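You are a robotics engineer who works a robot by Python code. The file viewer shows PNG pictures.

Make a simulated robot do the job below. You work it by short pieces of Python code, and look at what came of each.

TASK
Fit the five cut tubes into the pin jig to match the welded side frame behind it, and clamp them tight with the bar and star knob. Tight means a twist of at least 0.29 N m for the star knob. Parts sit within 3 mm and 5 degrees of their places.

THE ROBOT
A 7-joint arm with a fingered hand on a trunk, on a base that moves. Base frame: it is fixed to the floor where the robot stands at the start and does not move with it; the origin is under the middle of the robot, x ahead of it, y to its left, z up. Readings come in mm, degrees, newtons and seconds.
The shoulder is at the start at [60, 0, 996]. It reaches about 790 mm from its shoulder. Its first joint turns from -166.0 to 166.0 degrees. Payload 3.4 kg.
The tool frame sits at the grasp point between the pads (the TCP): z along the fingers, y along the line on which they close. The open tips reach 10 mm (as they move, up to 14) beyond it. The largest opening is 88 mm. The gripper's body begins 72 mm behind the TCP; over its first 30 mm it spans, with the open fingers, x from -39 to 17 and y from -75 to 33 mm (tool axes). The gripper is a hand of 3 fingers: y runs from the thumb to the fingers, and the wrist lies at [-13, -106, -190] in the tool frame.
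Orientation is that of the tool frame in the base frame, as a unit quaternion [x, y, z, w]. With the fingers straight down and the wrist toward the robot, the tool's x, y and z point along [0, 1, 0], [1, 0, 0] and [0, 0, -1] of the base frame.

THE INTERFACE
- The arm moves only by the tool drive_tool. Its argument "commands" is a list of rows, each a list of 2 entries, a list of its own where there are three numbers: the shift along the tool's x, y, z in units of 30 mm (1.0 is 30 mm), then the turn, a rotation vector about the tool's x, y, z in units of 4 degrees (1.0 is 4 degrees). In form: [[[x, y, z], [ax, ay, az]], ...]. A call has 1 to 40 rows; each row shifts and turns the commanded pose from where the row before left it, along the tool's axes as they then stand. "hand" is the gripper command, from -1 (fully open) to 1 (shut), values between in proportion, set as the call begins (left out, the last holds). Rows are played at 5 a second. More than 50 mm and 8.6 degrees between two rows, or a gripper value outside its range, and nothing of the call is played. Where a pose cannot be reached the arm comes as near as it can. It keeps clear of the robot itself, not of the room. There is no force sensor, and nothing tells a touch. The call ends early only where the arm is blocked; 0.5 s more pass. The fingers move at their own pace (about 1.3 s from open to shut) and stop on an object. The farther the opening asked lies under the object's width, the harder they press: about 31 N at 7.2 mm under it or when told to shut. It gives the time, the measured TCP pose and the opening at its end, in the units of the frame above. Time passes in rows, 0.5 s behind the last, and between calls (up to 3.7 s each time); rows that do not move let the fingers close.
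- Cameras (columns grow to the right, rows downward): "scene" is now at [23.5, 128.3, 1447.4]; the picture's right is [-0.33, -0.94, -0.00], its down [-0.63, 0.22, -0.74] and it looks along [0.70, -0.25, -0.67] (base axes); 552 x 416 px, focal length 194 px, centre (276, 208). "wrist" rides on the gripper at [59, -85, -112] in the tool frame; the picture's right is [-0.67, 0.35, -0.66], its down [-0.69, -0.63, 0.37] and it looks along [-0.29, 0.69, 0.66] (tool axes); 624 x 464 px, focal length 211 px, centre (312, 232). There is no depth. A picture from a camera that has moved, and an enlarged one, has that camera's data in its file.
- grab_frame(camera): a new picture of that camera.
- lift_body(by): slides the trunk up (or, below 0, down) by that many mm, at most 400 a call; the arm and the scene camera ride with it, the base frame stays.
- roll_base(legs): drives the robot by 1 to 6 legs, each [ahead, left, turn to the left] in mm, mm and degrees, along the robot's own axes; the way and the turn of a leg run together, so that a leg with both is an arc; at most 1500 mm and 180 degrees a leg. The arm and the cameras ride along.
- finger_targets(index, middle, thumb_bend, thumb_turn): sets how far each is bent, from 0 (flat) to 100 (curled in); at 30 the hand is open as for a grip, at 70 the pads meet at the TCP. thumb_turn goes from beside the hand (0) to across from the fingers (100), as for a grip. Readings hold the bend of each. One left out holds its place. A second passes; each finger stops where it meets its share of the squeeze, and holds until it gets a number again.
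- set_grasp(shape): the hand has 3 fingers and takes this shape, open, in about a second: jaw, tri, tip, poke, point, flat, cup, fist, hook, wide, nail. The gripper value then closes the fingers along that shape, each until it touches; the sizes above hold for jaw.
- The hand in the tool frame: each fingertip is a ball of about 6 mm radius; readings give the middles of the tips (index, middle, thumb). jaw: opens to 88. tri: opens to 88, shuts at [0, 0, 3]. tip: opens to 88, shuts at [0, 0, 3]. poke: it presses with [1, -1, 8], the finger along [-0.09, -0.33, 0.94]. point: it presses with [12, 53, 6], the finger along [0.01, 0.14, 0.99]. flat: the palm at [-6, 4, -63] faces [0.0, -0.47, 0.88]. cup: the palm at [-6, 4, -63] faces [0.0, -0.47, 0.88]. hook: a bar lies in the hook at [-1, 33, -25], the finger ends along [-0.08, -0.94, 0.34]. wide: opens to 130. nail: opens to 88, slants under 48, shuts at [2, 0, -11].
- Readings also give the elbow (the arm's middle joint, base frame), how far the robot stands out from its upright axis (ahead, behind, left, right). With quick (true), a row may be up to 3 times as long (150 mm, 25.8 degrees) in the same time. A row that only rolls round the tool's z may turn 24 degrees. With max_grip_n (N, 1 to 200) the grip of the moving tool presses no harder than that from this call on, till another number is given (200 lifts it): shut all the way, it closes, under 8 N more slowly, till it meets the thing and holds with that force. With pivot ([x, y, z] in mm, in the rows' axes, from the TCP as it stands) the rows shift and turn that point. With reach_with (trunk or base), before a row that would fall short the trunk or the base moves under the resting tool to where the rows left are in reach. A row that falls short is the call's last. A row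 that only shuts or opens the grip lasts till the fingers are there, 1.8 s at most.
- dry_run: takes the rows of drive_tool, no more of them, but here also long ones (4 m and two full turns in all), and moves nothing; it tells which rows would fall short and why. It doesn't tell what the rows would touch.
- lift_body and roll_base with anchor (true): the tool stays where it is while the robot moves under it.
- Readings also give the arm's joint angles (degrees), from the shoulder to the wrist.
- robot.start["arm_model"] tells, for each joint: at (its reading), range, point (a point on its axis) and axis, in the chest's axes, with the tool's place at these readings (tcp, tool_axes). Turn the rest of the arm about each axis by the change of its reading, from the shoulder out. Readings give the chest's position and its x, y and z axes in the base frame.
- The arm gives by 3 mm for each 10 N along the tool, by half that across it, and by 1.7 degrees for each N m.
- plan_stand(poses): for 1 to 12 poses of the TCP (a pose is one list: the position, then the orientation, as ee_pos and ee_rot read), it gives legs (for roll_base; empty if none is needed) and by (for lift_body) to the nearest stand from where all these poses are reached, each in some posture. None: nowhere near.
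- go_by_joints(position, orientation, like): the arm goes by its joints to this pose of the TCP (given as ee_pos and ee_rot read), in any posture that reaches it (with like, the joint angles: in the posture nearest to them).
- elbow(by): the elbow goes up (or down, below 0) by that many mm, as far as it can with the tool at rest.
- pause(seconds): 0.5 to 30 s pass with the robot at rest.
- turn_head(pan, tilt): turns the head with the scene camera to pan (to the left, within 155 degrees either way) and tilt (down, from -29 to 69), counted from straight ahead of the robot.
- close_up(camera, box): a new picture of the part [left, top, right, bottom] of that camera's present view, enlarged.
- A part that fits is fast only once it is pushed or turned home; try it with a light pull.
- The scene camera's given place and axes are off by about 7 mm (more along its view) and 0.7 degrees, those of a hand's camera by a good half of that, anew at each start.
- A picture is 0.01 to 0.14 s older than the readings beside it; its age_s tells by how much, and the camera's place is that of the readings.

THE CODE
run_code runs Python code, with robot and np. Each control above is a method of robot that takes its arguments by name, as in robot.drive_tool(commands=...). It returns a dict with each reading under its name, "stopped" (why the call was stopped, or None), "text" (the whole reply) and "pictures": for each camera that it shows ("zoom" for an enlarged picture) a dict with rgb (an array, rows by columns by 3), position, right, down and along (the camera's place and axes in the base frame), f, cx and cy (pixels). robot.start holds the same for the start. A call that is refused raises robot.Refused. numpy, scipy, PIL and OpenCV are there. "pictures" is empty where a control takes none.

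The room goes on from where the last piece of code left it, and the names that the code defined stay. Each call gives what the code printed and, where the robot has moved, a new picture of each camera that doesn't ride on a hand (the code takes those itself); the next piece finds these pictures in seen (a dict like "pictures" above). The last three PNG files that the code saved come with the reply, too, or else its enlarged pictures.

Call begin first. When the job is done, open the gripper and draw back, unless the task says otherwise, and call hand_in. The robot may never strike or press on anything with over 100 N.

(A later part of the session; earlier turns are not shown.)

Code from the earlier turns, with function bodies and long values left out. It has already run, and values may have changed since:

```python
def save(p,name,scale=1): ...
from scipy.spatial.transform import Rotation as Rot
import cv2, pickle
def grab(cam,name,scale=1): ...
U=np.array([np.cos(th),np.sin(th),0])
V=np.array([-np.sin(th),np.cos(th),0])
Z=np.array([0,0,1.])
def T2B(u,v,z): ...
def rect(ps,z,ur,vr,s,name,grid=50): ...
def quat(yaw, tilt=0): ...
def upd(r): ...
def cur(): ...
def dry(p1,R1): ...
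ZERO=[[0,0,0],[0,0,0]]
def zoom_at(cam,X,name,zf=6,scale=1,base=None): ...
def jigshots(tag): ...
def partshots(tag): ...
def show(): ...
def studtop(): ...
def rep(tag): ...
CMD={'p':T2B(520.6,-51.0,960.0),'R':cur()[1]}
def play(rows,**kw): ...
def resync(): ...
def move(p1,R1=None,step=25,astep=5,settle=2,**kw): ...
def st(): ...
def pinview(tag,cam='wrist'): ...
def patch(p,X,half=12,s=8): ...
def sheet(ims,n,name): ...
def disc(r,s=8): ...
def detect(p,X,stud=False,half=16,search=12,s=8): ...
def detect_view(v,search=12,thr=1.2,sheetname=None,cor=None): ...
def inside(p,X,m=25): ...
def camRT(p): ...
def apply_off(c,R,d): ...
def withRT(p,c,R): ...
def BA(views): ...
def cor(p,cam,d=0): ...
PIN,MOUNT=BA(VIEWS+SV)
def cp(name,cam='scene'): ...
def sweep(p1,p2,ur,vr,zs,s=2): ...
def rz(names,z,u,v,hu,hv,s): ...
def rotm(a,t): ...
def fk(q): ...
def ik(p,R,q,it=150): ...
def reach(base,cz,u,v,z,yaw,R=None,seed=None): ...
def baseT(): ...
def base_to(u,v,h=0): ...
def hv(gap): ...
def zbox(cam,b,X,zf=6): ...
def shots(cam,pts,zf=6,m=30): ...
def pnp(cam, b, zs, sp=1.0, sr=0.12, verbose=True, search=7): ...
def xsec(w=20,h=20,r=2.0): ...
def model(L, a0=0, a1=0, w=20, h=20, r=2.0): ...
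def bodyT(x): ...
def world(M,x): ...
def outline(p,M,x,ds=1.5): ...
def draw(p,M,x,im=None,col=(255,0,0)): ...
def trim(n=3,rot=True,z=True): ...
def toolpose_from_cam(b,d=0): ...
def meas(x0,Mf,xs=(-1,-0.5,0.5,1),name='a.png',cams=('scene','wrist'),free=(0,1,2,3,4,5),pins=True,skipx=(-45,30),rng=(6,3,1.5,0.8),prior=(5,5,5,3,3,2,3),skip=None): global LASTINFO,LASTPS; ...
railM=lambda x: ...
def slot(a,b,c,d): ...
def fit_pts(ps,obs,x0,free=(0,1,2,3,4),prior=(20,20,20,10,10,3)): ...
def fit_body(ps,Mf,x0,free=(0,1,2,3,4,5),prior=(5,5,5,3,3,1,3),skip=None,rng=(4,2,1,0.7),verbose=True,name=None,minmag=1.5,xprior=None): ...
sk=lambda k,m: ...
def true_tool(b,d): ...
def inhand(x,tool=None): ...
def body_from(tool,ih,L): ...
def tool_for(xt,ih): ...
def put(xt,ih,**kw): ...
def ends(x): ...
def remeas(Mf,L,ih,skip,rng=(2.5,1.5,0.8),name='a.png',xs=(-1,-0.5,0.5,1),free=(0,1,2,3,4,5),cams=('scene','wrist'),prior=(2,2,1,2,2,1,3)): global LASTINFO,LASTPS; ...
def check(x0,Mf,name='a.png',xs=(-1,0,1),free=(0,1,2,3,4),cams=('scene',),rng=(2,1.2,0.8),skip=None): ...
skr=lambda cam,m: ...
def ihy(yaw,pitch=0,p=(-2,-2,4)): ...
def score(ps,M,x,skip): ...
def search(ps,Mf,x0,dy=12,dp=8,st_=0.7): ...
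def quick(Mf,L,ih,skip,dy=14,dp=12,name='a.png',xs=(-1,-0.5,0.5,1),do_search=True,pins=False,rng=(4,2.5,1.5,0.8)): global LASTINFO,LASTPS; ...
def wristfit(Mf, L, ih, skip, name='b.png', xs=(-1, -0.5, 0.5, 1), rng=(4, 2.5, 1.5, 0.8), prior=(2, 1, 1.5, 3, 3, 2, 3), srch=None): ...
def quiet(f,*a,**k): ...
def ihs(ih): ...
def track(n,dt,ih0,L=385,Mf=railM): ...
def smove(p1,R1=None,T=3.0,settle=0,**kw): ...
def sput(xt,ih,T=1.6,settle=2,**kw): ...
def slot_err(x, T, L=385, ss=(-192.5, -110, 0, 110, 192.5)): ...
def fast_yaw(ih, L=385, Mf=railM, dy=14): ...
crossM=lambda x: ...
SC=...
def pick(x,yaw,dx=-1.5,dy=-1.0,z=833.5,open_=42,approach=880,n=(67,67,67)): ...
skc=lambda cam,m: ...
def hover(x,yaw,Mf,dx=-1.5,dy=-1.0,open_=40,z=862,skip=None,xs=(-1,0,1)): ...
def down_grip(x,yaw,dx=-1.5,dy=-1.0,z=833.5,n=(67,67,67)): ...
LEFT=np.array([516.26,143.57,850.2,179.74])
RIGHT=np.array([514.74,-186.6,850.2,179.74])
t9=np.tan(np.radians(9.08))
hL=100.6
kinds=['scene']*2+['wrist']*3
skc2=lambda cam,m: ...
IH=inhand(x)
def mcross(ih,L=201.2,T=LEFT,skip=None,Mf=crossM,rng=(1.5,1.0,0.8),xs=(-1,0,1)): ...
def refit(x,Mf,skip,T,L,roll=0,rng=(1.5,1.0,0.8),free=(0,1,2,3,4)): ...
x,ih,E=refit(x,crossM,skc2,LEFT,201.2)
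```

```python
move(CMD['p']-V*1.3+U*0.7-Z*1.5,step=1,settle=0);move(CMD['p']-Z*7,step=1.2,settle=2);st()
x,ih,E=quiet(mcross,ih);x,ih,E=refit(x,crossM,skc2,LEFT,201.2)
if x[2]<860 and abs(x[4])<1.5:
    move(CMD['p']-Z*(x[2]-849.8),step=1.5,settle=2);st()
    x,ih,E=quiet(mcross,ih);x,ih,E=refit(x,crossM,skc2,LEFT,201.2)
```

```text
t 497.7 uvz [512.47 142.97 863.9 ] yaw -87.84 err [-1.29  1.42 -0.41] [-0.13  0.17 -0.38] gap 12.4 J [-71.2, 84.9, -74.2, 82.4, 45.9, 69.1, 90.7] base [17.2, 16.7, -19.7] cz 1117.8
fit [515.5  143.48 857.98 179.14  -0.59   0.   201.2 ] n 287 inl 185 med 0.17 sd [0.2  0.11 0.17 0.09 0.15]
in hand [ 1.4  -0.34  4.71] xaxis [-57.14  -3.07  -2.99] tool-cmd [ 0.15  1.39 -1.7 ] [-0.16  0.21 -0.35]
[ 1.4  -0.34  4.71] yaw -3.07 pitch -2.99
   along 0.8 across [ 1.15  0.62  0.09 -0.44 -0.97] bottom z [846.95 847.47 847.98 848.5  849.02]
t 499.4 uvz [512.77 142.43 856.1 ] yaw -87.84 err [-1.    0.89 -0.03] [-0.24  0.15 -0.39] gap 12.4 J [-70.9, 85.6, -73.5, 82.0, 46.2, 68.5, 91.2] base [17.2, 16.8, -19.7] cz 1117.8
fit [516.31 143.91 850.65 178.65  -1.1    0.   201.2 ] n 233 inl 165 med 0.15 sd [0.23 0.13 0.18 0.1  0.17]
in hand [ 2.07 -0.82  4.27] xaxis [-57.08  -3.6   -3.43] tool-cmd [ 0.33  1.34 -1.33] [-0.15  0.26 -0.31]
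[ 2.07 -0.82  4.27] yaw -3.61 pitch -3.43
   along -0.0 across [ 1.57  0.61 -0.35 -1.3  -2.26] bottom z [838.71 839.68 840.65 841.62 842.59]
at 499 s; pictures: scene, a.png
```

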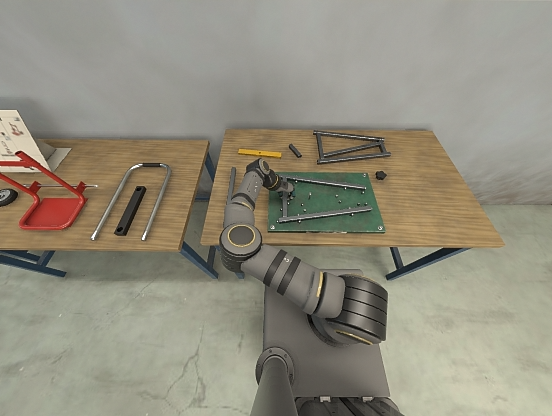

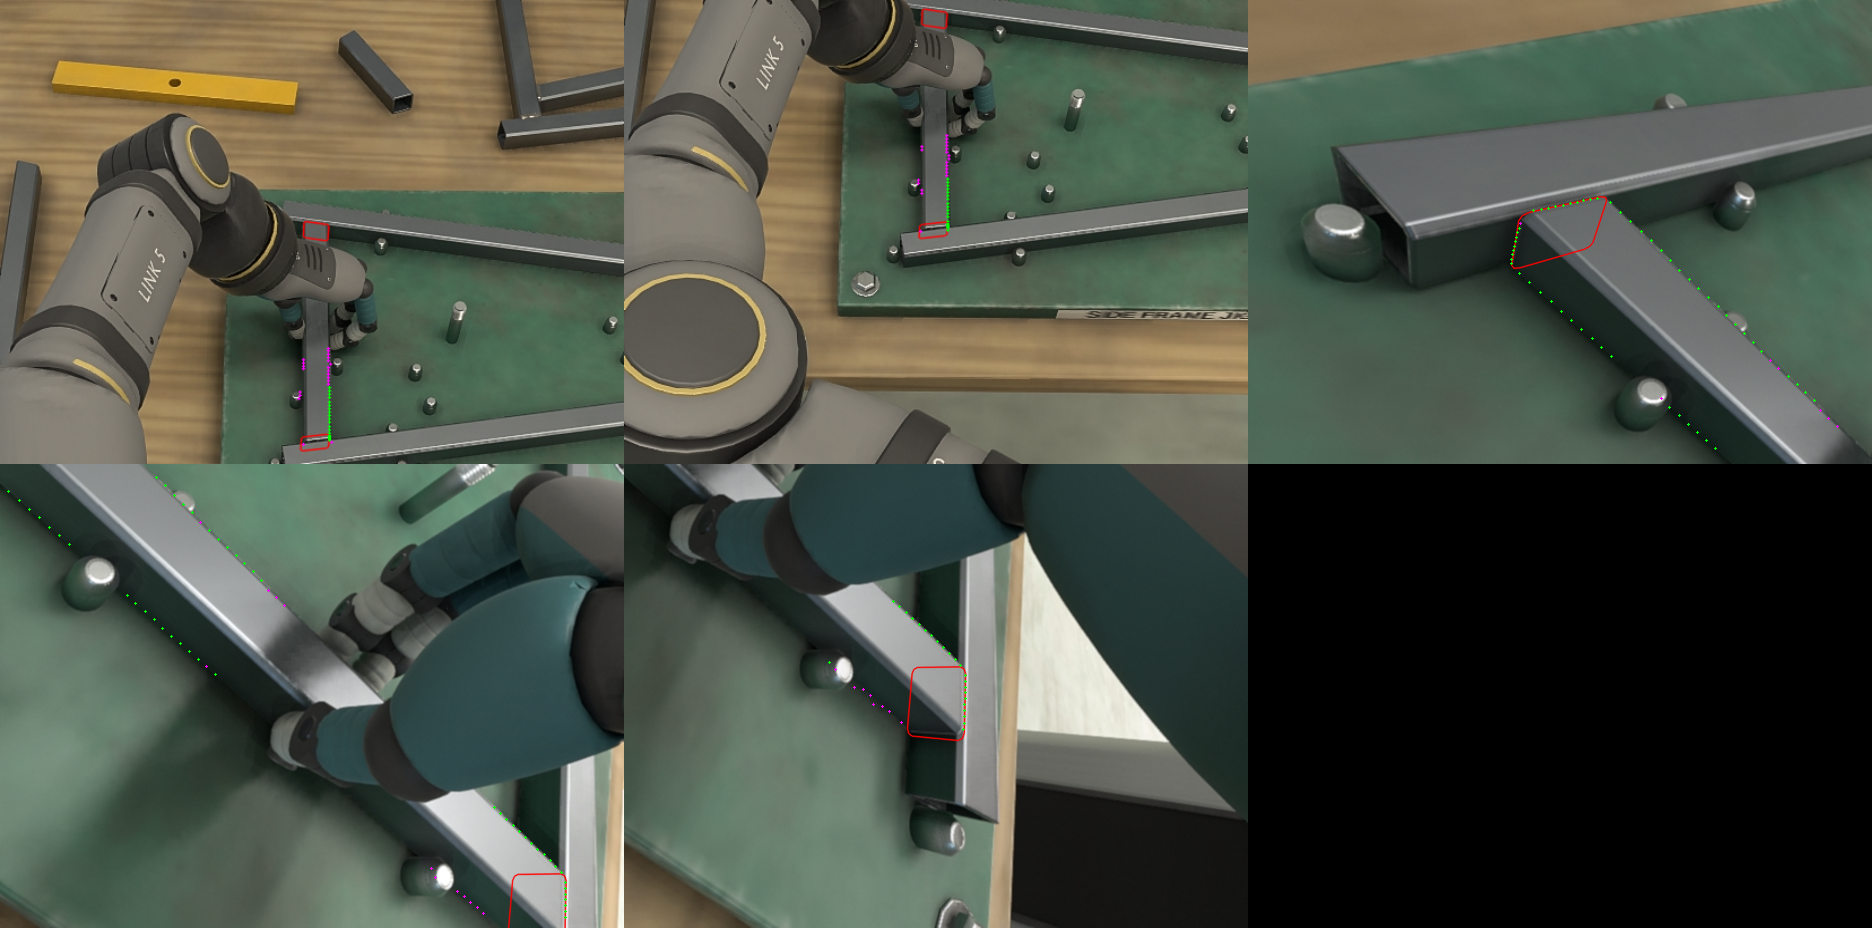

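```python
play([ZERO]*6,hand=hv(38));st()
move(CMD['p']+Z*50,step=6)
smove(T2B(520,120,960),quat(-30),T=2.5);smove(T2B(560,-20,1000),quat(30),T=3,settle=2);st()
b=robot.grab_frame(camera='scene')['pictures']['scene'];bc=cor(b,'scene')
save(zbox('scene',bc,T2B(516,130,850),zf=6),'a.png',2)
grab('wrist','b',1.5)
```

```text
t 501.0 uvz [512.64 142.5  855.6 ] yaw -87.84 err [-1.13  0.95 -0.53] [-0.24  0.15 -0.39] gap 38.0 J [-70.9, 85.7, -73.5, 81.9, 46.3, 68.5, 91.3] base [17.2, 16.8, -19.7] cz 1117.8
t 510.6 uvz [560.02 -17.67 998.  ] yaw 30.05 err [ 0.02  2.33 -2.  ] [-0.15 -0.07  0.05] gap 38.0 J [-1.8, 26.6, -19.7, 99.1, 56.6, 41.0, -83.7] base [17.2, 16.7, -19.7] cz 1115.2
at 511 s; pictures: scene, a.png, b.png
```

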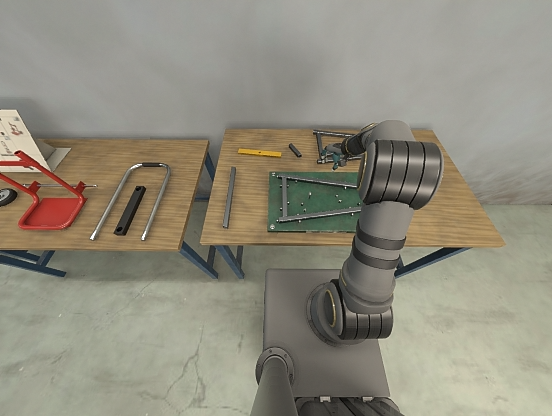

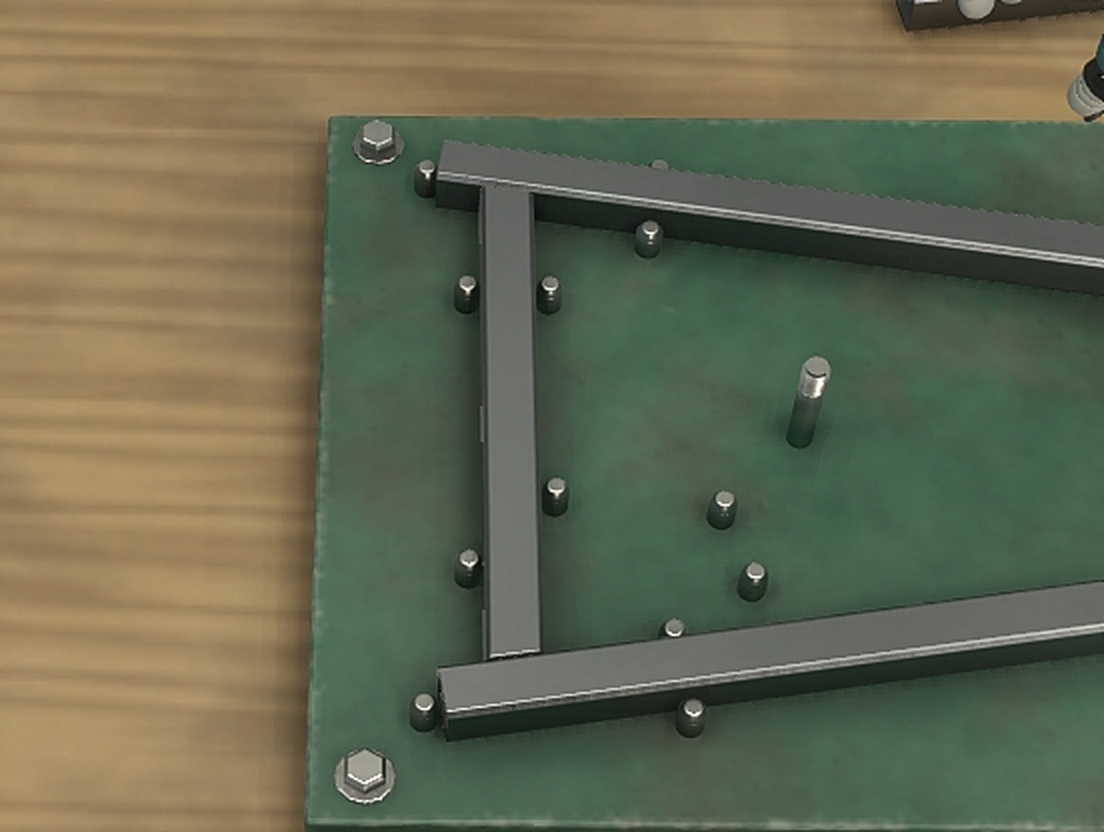

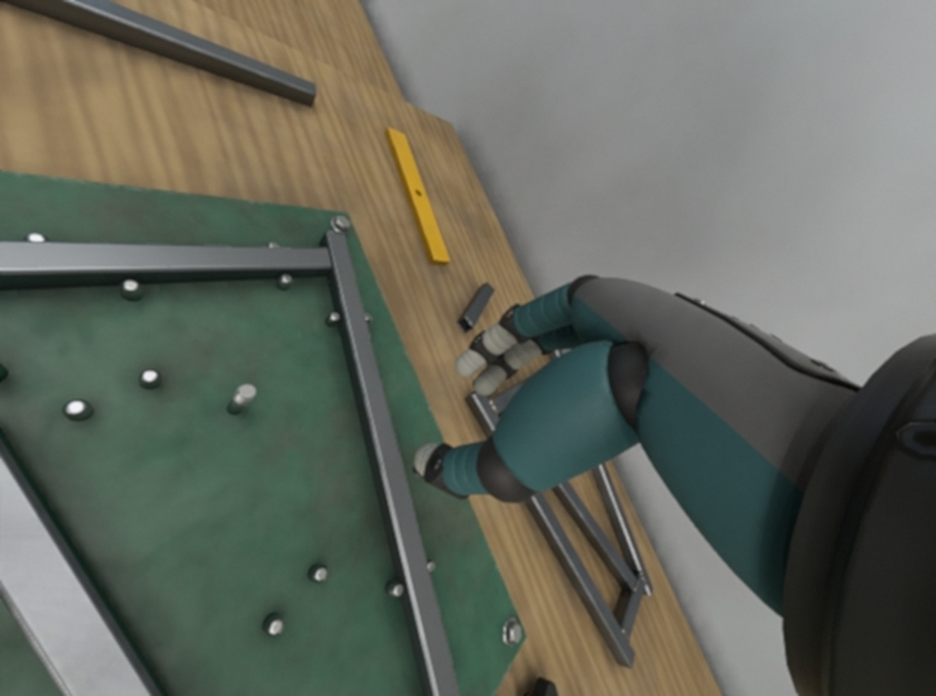

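```python
smove(T2B(520,0,1000),quat(-10),T=2)
base_to(195,70);resync()
upd(robot.turn_head(pan=-5,tilt=55))
SC=meas(SC,crossM,xs=(0,),cams=('scene',),free=(0,1,3),rng=(4,3,1.5,0.8),skip=lambda k,m:False,name='b.png')
print(dry(T2B(826,83,833),quat(-60.3))['text'])
smove(T2B(800,83,930),quat(-60.3),T=3);st()
x=hover(SC,-60.3,crossM,dx=-1.5,open_=40,xs=(0,))
```

```text
base [194.4  69.8  -0.4] ee-cmd [ 2.66  3.84 -1.3 ] dyaw 0.21
scene pins 8 med err 0.10 max 0.13 shift uvz [ 0.22 -0.02  0.11] rot [ 0.01 -0.   -0.02]
fit [825.77  82.89 830.2   29.7    0.     0.    95.45] n 102 inl 87 med 0.16 sd [0.11 0.07 0.13]
every row is in reach
fingertips at the last pose, as now bent (base frame): [[815.0, -222.0, 829.0], [802.0, -225.0, 830.0], [801.0, -173.0, 830.0]]
t 519.8 uvz [799.32  82.77 929.9 ] yaw -60.52 err [-0.68 -0.23 -0.1 ] [-0.14  0.31 -0.22] gap 38.0 J [-50.4, 70.9, -68.5, 77.1, 34.7, 49.4, 55.5] base [206.5, 0.9, -19.9] cz 1115.7
t 523.7 uvz [826.89  81.6  861.4 ] yaw -60.29 err [-0.68 -1.16 -0.6 ] [-0.14  0.31  0.01] gap 38.8 J [-42.3, 81.2, -64.2, 64.1, 35.8, 48.3, 61.4] base [206.5, 0.9, -19.9] cz 1114.5
fit [825.9   82.93 830.2   29.69   0.     0.    95.45] n 176 inl 114 med 0.20 sd [0.08 0.06 0.12]
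at 524 s; pictures: scene, b.png, a.png
```

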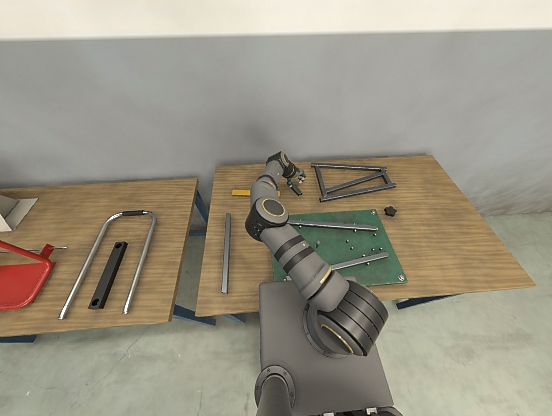

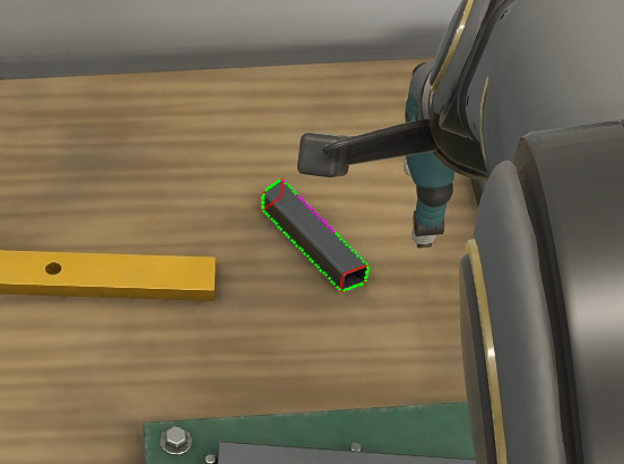

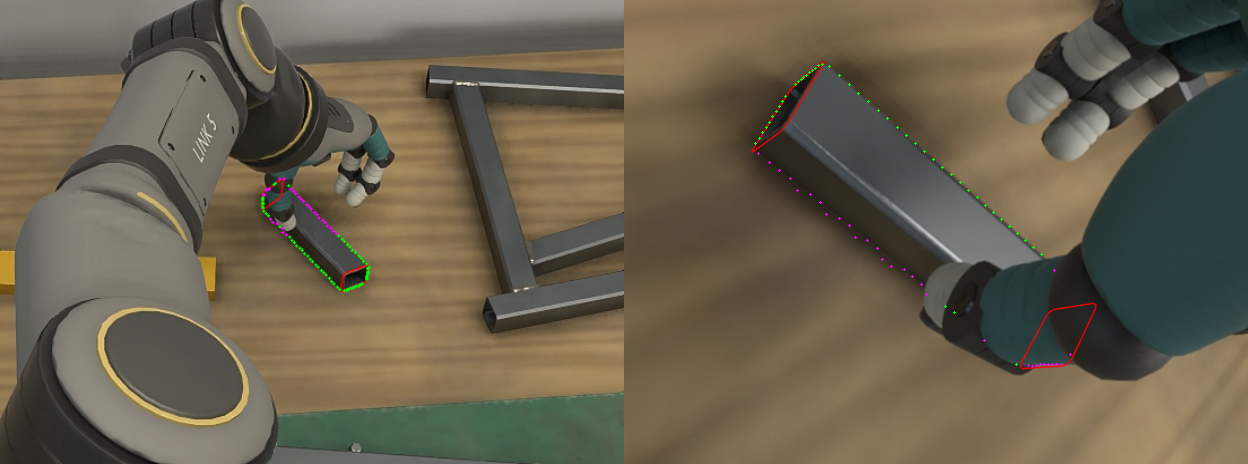

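```python
if down_grip(SC,-60.3,dx=-2,dy=-0.5):
    smove(CMD['p']+Z*110,T=2,settle=0);smove(T2B(740,0,960),quat(10),T=4);st()
    base_to(30,70);base_to(30,-80);resync()
    upd(robot.turn_head(pan=-20,tilt=58))
    print(dry(T2B(515,-174,900),quat(90))['text'])
    smove(T2B(513,-174,920),quat(89.74),T=4);smove(T2B(513,-174,888),T=1.6,settle=3);st()
    IH=(np.array([-2,0,4.7]),Rot.from_matrix(np.array([[1,0,0],[0,-1,0],[0,0,-1.]])))
    sks=lambda cam,m:False if cam=='scene' else (m[0]<12)
    x=quick(crossM,95.7,IH,sks,dy=4,dp=4,xs=(0,),pins=True,rng=(4,2.5,1.5,0.8));ih=inhand(x);E=slot_err(x,RIGHT,ss=(-48,0,48))
```

```text
t 526.0 uvz [828.45  84.38 845.3 ] yaw -60.40 err [0.69 0.94 0.8 ] [-0.1  -0.05 -0.11] gap 38.8 J [-41.4, 83.4, -63.4, 62.1, 35.9, 47.8, 63.1] base [206.5, 0.9, -19.9] cz 1114.5
t 527.0 uvz [828.91  83.38 838.7 ] yaw -60.29 err [ 1.16 -0.06  0.2 ] [-0.  0. -0.] gap 38.8 J [-41.2, 84.1, -63.2, 61.7, 36.0, 47.4, 63.4] base [206.5, 0.9, -19.9] cz 1114.5
t 527.8 uvz [829.14  84.52 832.9 ] yaw -60.29 err [ 1.39  1.08 -0.6 ] [-0.  0. -0.] gap 38.8 J [-41.1, 84.7, -63.0, 61.1, 36.0, 47.3, 64.0] base [206.5, 0.9, -19.9] cz 1114.5
11.9 [[4.1, 9.9, 4.2], [-8.8, 8.9, 4.2], [2.3, -17.3, 4.0]] [65.0, 67.0, 69.0, 100.0]
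t 536.7 uvz [739.61   0.62 960.5 ] yaw 9.93 err [-0.39  0.62  0.5 ] [ 0.3  -0.17 -0.07] gap 11.9 J [16.4, 25.5, 1.8, 107.1, 48.5, 19.2, -67.4] base [206.5, 0.9, -19.9] cz 1113.9
base [33.2 71.7 -0.2] ee-cmd [-3.49 -5.16  0.1 ] dyaw -0.68
base [ 27.8 -79.5  -0.3] ee-cmd [-1.58 -0.6   1.5 ] dyaw -0.42
every row is in reach
fingertips at the last pose, as now bent (base frame): [[427.0, -326.0, 894.0], [438.0, -331.0, 894.0], [419.0, -352.0, 894.0]]
t 549.4 uvz [ 512.48 -175.5   886.8 ] yaw 89.58 err [-0.52 -1.5  -1.2 ] [ 0.13 -0.09 -0.16] gap 11.9 J [33.4, 51.4, 12.7, 80.0, 25.8, 67.7, -127.7] base [-0.3, -84.2, -19.8] cz 1113.7
scene pins 12 med err 0.14 max 0.39 shift uvz [-0.32  0.3   0.18] rot [0.01 0.01 0.  ]
wrist pins 8 med err 0.13 max 0.34 shift uvz [ 0.84  1.09 -0.08] rot [-0.07  0.12  0.  ]
[[172.8    4.    -1.6 ]
 [172.39   4.    -2.4 ]
 [171.44   4.    -3.2 ]]
fit [ 520.2  -175.55  878.3   180.2    -4.15   -1.91   95.7 ] n 112 inl 60 med 0.35 sd [0.12 0.1  0.21 0.16 0.34 1.05]
ends [array([ 567.2 , -175.06,  864.87]), array([ 471.75, -175.38,  871.79])]
in hand [-6.45 -0.9   7.53] xaxis [57.14 -0.62 -4.15] tool-cmd [ 0.75 -0.62 -2.16] [ 0.14 -0.   -0.17]
   along -5.4 across [-11.78 -11.4  -11.02] bottom z [864.86 868.33 871.8 ]
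at 549 s; pictures: scene, a.png
```

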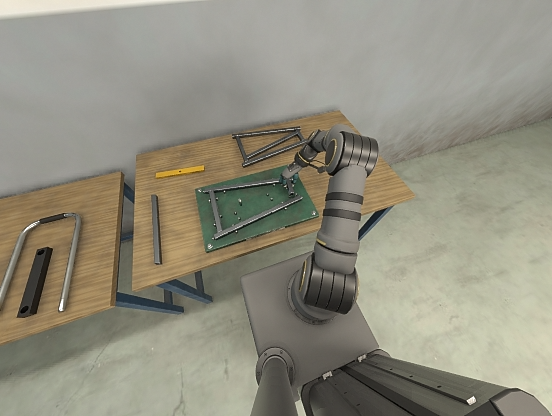

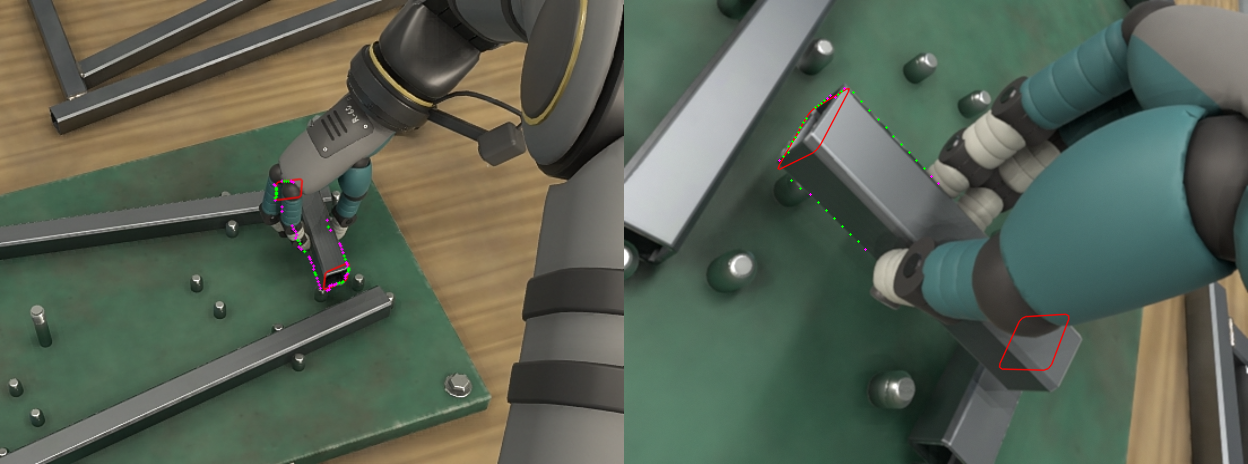

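```python
hS=47.85
x=fit_pts(LASTPS,[(1,(hS-9*t9,9.2,9.4),(810-624,135)),(1,(hS+9*t9,-9.2,9.4),(843-624,87)),(1,(hS-10*t9,10,-8.5),(780-624,163)),(1,(-hS+9*t9,9.2,9.4),(1055-624,388)),(1,(-hS-9*t9,-9.2,9.4),(1081-624,338)),(1,(-hS+10*t9,10,-8.5),(1008-624,388)),(0,(hS+9*t9,-9.2,9.4),(327,273)),(0,(hS-9*t9,9.2,9.4),(347,268))],np.r_[515,-176,881,176,0,0,95.7],free=(0,1,2,3,4,5))
sks=lambda cam,m:(m[0]<12) if cam=='scene' else (-44<m[0]<8)
tool=true_tool(*LASTINFO['wrist']);ih=inhand(x)
x=quick(crossM,95.7,ih,sks,do_search=False,xs=(0,),pins=True,rng=(1.5,1,0.8));ih=inhand(x);E=slot_err(x,RIGHT,ss=(-48,0,48))
```

```text
pts [ 519.28 -179.15  882.47  175.5    -1.1    -2.75   95.7 ] 2.004229900329893
in hand [-5.56 -4.49  3.35] xaxis [57.14  4.06 -1.1 ] tool-cmd [ 0.75 -0.62 -2.16] [ 0.14 -0.   -0.17]
scene pins 12 med err 0.15 max 0.36 shift uvz [-0.23  0.16  0.2 ] rot [0.02 0.01 0.01]
wrist pins 8 med err 0.12 max 0.29 shift uvz [0.96 1.16 0.  ] rot [-0.08  0.17  0.  ]
fit [ 519.87 -178.73  881.48  175.13    0.09   -5.2    95.7 ] n 110 inl 92 med 0.18 sd [0.14 0.08 0.15 0.15 0.21 0.79]
ends [array([ 567.64, -181.89,  871.59]), array([ 472.28, -173.76,  871.45])]
in hand [-6.13 -4.13  4.35] xaxis [57.12  4.44  0.14] tool-cmd [ 0.77 -0.57 -2.16] [ 0.13  0.05 -0.17]
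   along -5.1 across [ -4.93  -8.8  -12.66] bottom z [871.59 871.52 871.45]
at 549 s; pictures: a.png
```

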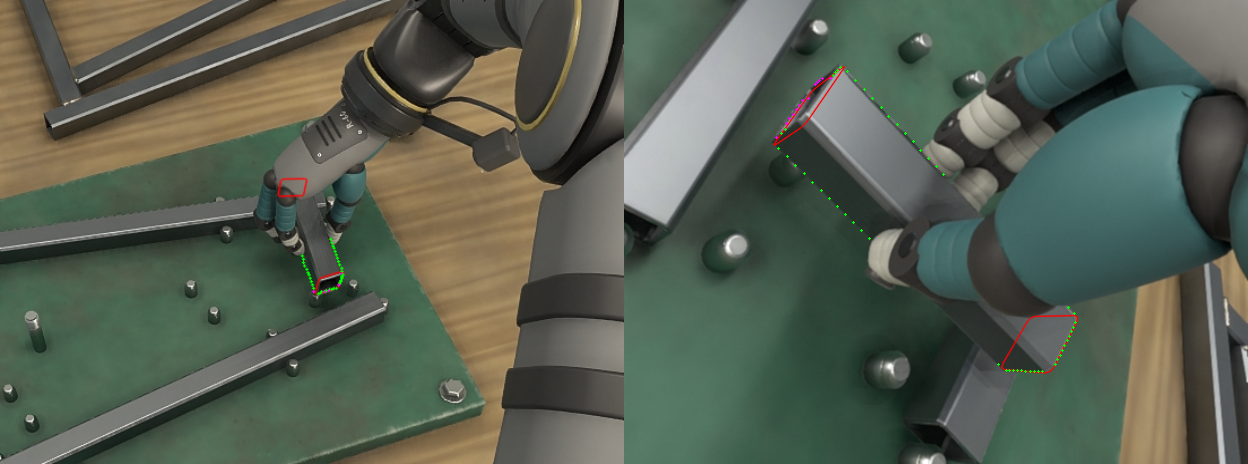

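```python
def big(x,Mf,name='a.png',zf=5,cams=('wrist','scene'),xs=(-1,1)):
    o=[];c,R=bodyT(x)
    for cam in cams:
        b,d=LASTINFO[cam];bc=cor(b,cam,d)
        for s in xs:
            z=cor(zbox(cam,bc,c+R.apply([s*x[6]/2,0,0]),zf=zf if cam=='wrist' else 14),cam,d)
            im=z['rgb'].copy();im2=draw(z,Mf(x),x);o.append(cv2.resize(cv2.addWeighted(im,0.5,im2,0.5,0),(700,520)))
    sheet(o,2,name)
big(x,crossM,zf=6)
```

```text
at 549 s; pictures: a.png
```

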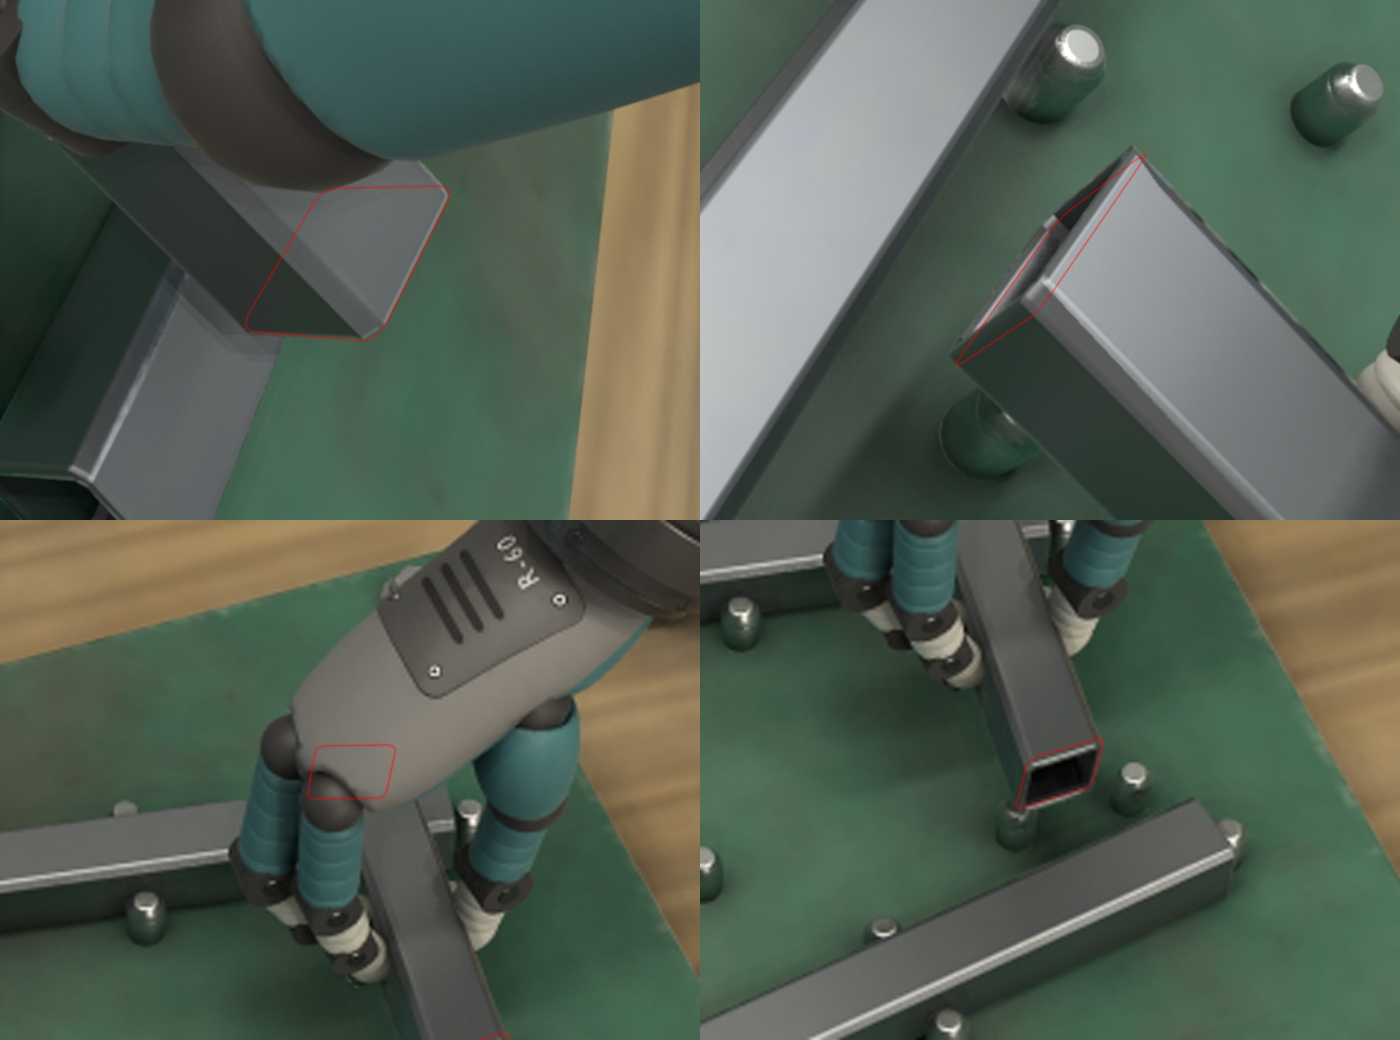

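```python
def fine(x,Mf,skip,T,zf=5,free=(0,1,2,3,4,5),rng=(1.2,0.8,0.6),xs=(-1,1),name='a.png'):
    global LASTPS
    ps=[];kinds=[];c,R=bodyT(x)
    for cam in ('scene','wrist'):
        b,d=LASTINFO[cam];bc=cor(b,cam,d)
        for s in (xs if cam=='wrist' or x[6]>150 else (0,)):
            X=c+R.apply([s*(x[6]/2-8),0,0])
            if inside(bc,X,-10): ps.append(cor(zbox(cam,bc,X,zf=zf if cam=='wrist' else 6),cam,d));kinds.append(cam)
    LASTPS=ps
    x=fit_body(ps,Mf,x,free=free,skip=lambda k,m:skip(kinds[k],m),rng=rng,name=name,prior=(3,3,1.5,3,3,3,1));i2=inhand(x);L=x[6];E=slot_err(x,T,ss=(-L/2,0,L/2));return x,i2,E
def locate():
    global LASTINFO
    info={}
    for cam in ('scene','wrist'):
        b2,z2=shots(cam,list(PIN),zf=6 if cam=='scene' else 5,m=20);info[cam]=(b2,pnp(cam,b2,z2,search=4))
    LASTINFO=info;return true_tool(*info['wrist'])
x0=x.copy();x0[0]-=1.2
x,ih,E=fine(x0,crossM,sks,RIGHT)
IH=ih;BIAS=np.array([0.5,-0.7,-2.0])
sput([RIGHT[0],RIGHT[1]+12,874,RIGHT[3]],IH,T=2,settle=2);st()
x,ih,E=fine(body_from(locate(),IH,95.7),crossM,sks,RIGHT)
```

```text
fit [ 518.7  -178.92  881.7   174.44    1.22   -5.32   95.7 ] n 111 inl 89 med 0.15 sd [0.12 0.08 0.14 0.15 0.23 0.86]
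in hand [-4.96 -4.33  4.13] xaxis [57.05  5.12  1.28] tool-cmd [ 0.77 -0.57 -2.16] [ 0.13  0.05 -0.17]
   along -3.9 across [ -4.18  -8.6  -13.02] bottom z [872.77 871.75 870.73]
t 552.0 uvz [ 508.92 -171.14  878.5 ] yaw 94.74 err [-0.11 -1.49 -1.38] [ 0.22 -0.04 -0.14] gap 11.9 J [29.3, 51.2, 11.1, 80.1, 20.9, 66.9, -126.7] base [-0.3, -84.2, -19.8] cz 1113.7
scene pins 12 med err 0.14 max 0.37 shift uvz [-0.43  0.34  0.06] rot [ 0.02 -0.01 -0.01]
wrist pins 9 med err 0.12 max 0.24 shift uvz [ 0.01 -0.25 -0.5 ] rot [0.01 0.09 0.15]
fit [ 514.51 -174.45  873.71  179.69    0.33    0.28   95.7 ] n 108 inl 100 med 0.10 sd [0.1  0.08 0.15 0.14 0.23 0.81]
in hand [-4.73 -4.43  4.07] xaxis [57.04  5.12  1.68] tool-cmd [ 0.5  -0.42 -2.35] [ 0.05  0.07 -0.08]
   along 0.3 across [-12.06 -12.1  -12.15] bottom z [863.99 863.71 863.44]
at 552 s; pictures: scene, a.png
```

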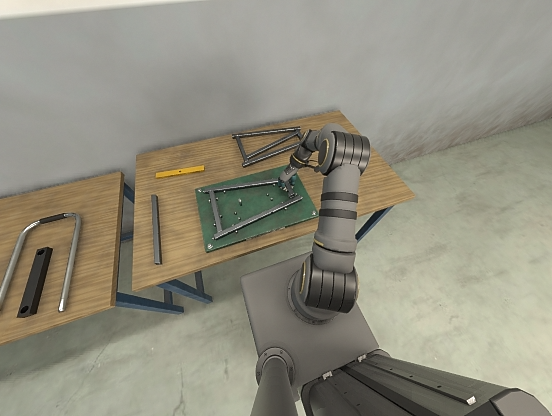

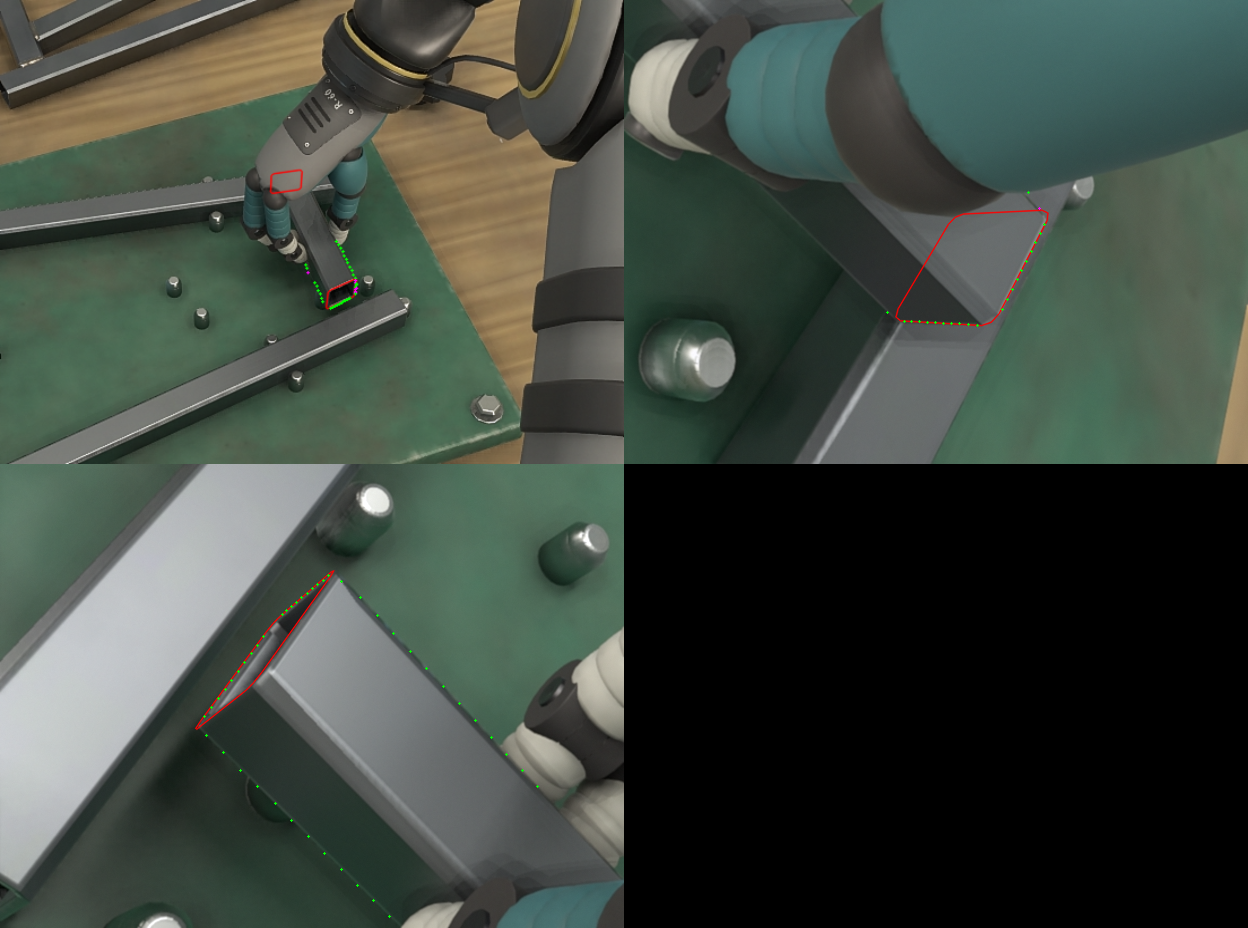

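```python
move(CMD['p']-Z*(x[2]-866.5),step=1.5,settle=2);st()
x,ih,E=fine(body_from(locate(),ih,95.7),crossM,sks,RIGHT)
if x[2]<868 and abs(x[0]-RIGHT[0])<2:
    move(CMD['p']+V*E[1,1]+U*(RIGHT[0]-x[0])*0.7+Z*(866.5-x[2]),step=1.5,settle=2);st()
    x,ih,E=fine(body_from(locate(),ih,95.7),crossM,sks,RIGHT)
```

```text
t 553.4 uvz [ 508.04 -171.34  872.5 ] yaw 94.74 err [-0.99 -1.7  -0.17] [ 0.22 -0.04 -0.14] gap 11.9 J [29.4, 52.1, 11.1, 79.9, 20.8, 66.3, -127.1] base [-0.3, -84.2, -19.8] cz 1113.7
scene pins 12 med err 0.14 max 0.37 shift uvz [-0.25  0.16  0.28] rot [0.02 0.01 0.  ]
wrist pins 10 med err 0.08 max 0.21 shift uvz [1.42 0.38 0.39] rot [ 0.    0.09 -0.03]
fit [ 514.4  -175.05  866.44  179.6     0.18   -0.47   95.7 ] n 109 inl 95 med 0.13 sd [0.11 0.09 0.15 0.16 0.23 0.81]
in hand [-4.98 -4.35  4.26] xaxis [57.04  5.15  1.49] tool-cmd [ 0.15 -1.1  -2.2 ] [ 0.06  0.03 -0.12]
   along 0.4 across [-11.52 -11.63 -11.75] bottom z [856.59 856.44 856.3 ]
t 555.5 uvz [ 507.93 -180.93  871.  ] yaw 94.74 err [-1.33  0.35 -1.72] [ 0.22 -0.04 -0.14] gap 11.9 J [30.2, 52.8, 10.8, 78.6, 20.4, 67.4, -127.7] base [-0.3, -84.2, -19.8] cz 1113.7
scene pins 11 med err 0.13 max 0.39 shift uvz [-0.43  0.25  0.03] rot [ 0.01 -0.01  0.01]
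wrist pins 7 med err 0.11 max 0.22 shift uvz [-0.57  0.54 -0.07] rot [-0.04  0.05  0.04]
fit [ 514.37 -185.12  866.41  179.75    0.01   -1.29   95.7 ] n 109 inl 84 med 0.14 sd [0.13 0.09 0.15 0.15 0.26 0.83]
in hand [-5.03 -4.31  4.35] xaxis [57.06  5.    1.35] tool-cmd [-0.16  0.42 -2.2 ] [ 0.09  0.05 -0.11]
   along 0.4 across [-1.71 -1.7  -1.69] bottom z [856.42 856.41 856.41]
at 556 s; pictures: scene, a.png
```

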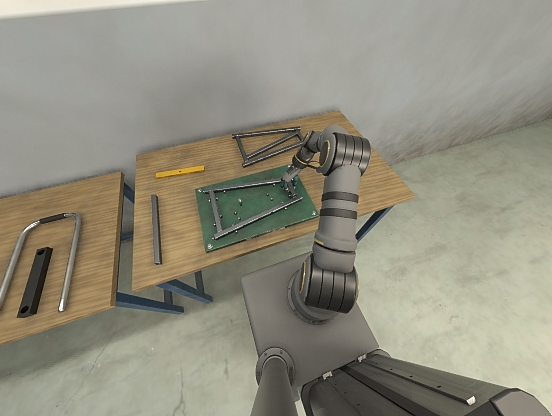

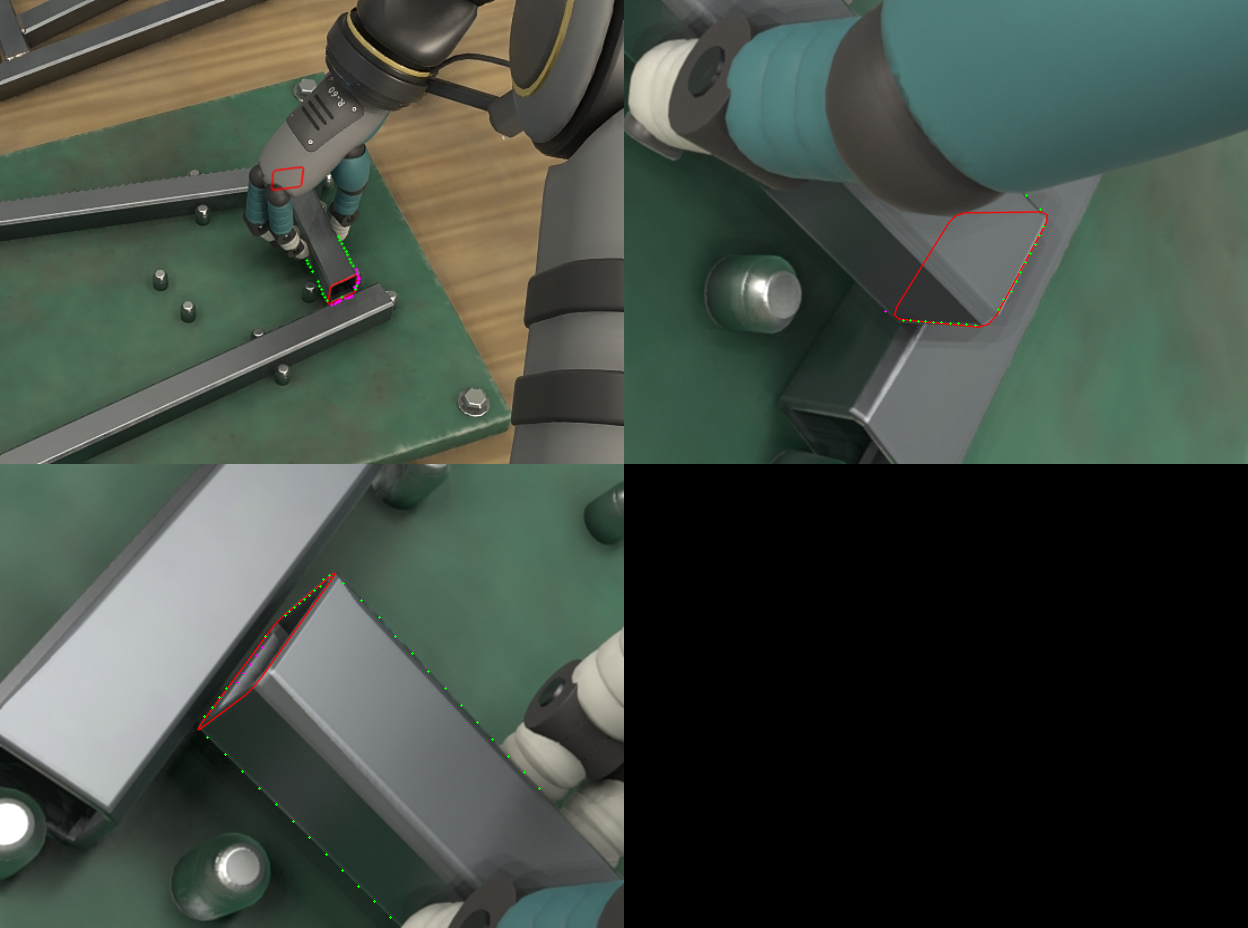

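```python
move(CMD['p']-V*1.2+U*0.3-Z*1.0,step=1,settle=0);move(CMD['p']-Z*7.5,step=1.2,settle=2);st()
x,ih,E=fine(body_from(locate(),ih,95.7),crossM,sks,RIGHT)
if x[2]<860 and abs(x[4])<2.5:
    move(CMD['p']-Z*(x[2]-849.8),step=1.5,settle=2);st()
    x,ih,E=fine(body_from(locate(),ih,95.7),crossM,sks,RIGHT)
```

```text
t 558.0 uvz [ 509.27 -183.53  862.5 ] yaw 94.74 err [-0.29 -1.05 -1.72] [ 0.22 -0.04 -0.14] gap 11.9 J [30.3, 54.2, 10.8, 77.6, 20.3, 67.0, -128.1] base [-0.3, -84.2, -19.8] cz 1113.8
scene pins 12 med err 0.10 max 0.20 shift uvz [-0.24  0.32 -0.06] rot [-0.    0.    0.02]
wrist pins 6 med err 0.11 max 0.31 shift uvz [ 0.64 -0.1  -0.49] rot [-0.    0.06  0.02]
fit [ 515.47 -187.16  858.54  179.8     0.32   -1.12   95.7 ] n 93 inl 78 med 0.12 sd [0.14 0.09 0.15 0.17 0.28 0.87]
in hand [-5.2  -4.19  4.44] xaxis [57.06  4.99  1.59] tool-cmd [ 0.47 -0.55 -1.46] [ 0.09 -0.03 -0.1 ]
   along -0.7 across [0.31 0.36 0.41] bottom z [848.81 848.54 848.28]
t 559.7 uvz [ 507.71 -182.7   854.8 ] yaw 94.74 err [-1.85 -0.23 -0.68] [ 0.22 -0.04 -0.14] gap 11.9 J [30.3, 55.3, 10.8, 77.5, 20.2, 66.1, -128.4] base [-0.3, -84.2, -19.8] cz 1113.8
scene pins 12 med err 0.15 max 0.46 shift uvz [-0.2   0.38  0.2 ] rot [ 0.01  0.01 -0.01]
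wrist pins 7 med err 0.10 max 0.29 shift uvz [-0.58  0.4   0.56] rot [ 0.03 -0.02  0.04]
fit [ 514.33 -186.86  850.39  179.51    0.73    0.35   95.7 ] n 80 inl 66 med 0.11 sd [0.16 0.09 0.17 0.17 0.31 0.9 ]
in hand [-4.67 -4.42  4.12] xaxis [57.01  5.33  2.02] tool-cmd [-0.15 -0.01 -1.23] [ 0.08  0.03 -0.08]
   along 0.4 across [0.52 0.32 0.13] bottom z [841.   840.39 839.78]
at 560 s; pictures: scene, a.png
```

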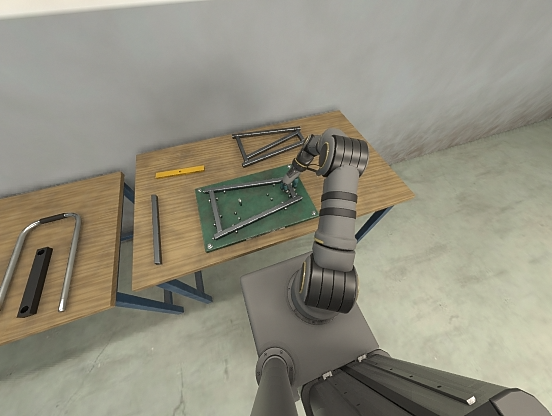

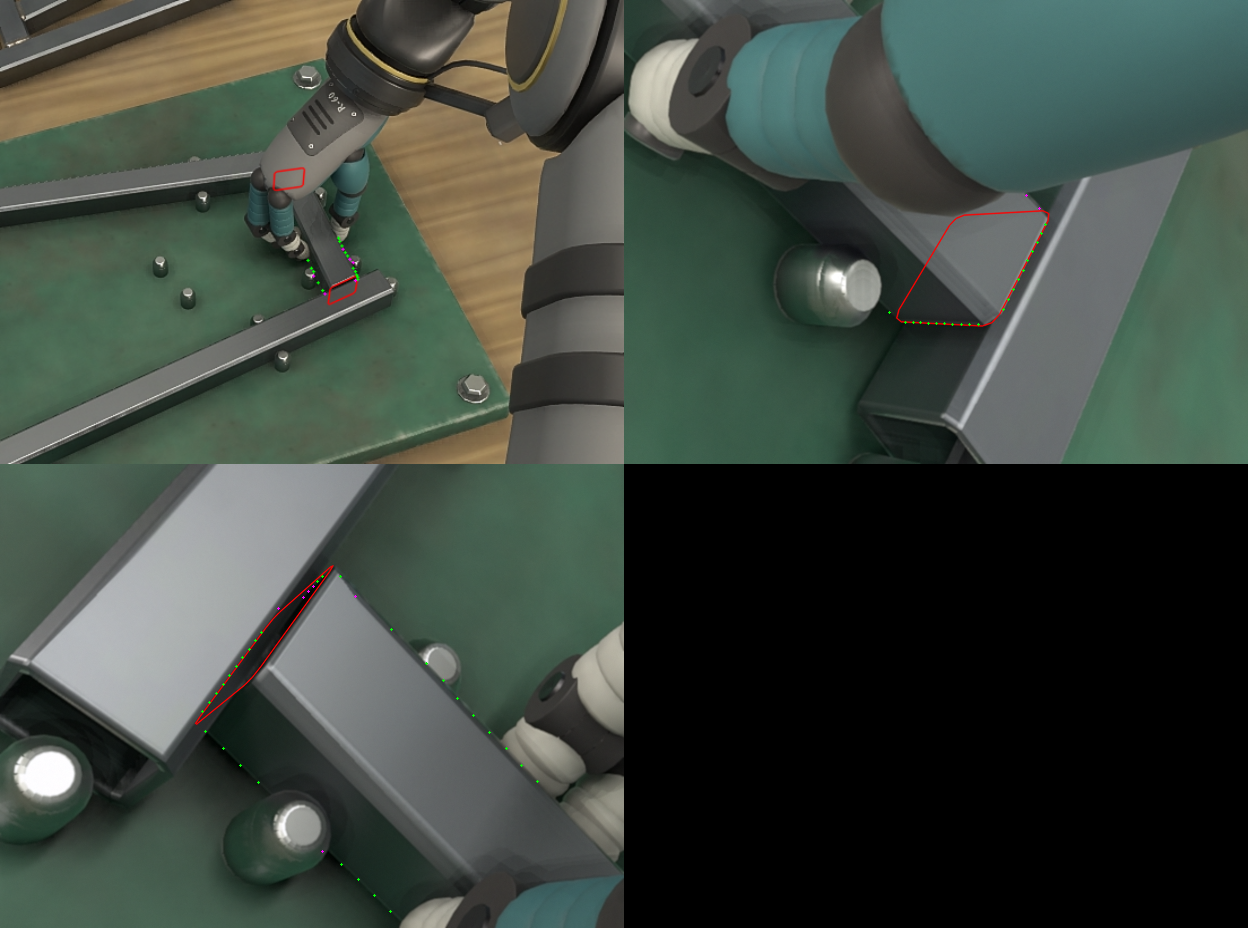

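```python
play([ZERO]*6,hand=hv(38));st()
move(CMD['p']+Z*45,step=6)
smove(T2B(560,-170,930),quat(10),T=3.5,settle=2);st()
locate()
xR,_,E=fine(np.r_[RIGHT,0,0,95.7],crossM,lambda c,m:abs(m[0])>40,RIGHT,free=(1,2,3),xs=(0,),zf=4,name='b.png')
b,d=LASTINFO['wrist'];z=cor(zbox('wrist',cor(b,'wrist',d),T2B(515,-186,860),zf=2.5),'wrist',d)
rect([z],860,(440,590),(-240,-130),6,'a.png',10);
```

```text
t 562.1 uvz [ 507.86 -182.54  854.  ] yaw 94.74 err [-1.7  -0.07 -1.48] [ 0.22 -0.04 -0.14] gap 37.7 J [30.2, 55.4, 10.8, 77.5, 20.2, 66.0, -128.4] base [-0.3, -84.2, -19.8] cz 1113.7
t 568.1 uvz [ 558.34 -170.5   926.6 ] yaw 10.17 err [-1.66 -0.5  -3.4 ] [0.06 0.1  0.17] gap 37.7 J [25.6, 29.0, 8.4, 109.3, 56.1, 16.2, -80.9] base [-0.3, -84.2, -19.8] cz 1113.7
scene pins 13 med err 0.05 max 0.23 shift uvz [0.1  0.42 0.43] rot [-0.    0.03  0.01]
wrist pins 8 med err 0.07 max 0.13 shift uvz [ 0.49 -0.31 -0.55] rot [-0.08  0.06 -0.02]
fit [ 514.74 -186.73  850.23  179.74    0.      0.     95.7 ] n 95 inl 82 med 0.16 sd [0.29 0.89 0.16]
in hand [ -8.05 -46.2   77.05] xaxis [ 10.43 -56.34   0.11] tool-cmd [-1.07 -0.69 -2.79] [0.07 0.11 0.23]
   along -0.0 across [0.13 0.13 0.13] bottom z [840.23 840.23 840.23]
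at 568 s; pictures: scene, b.png, a.png
```

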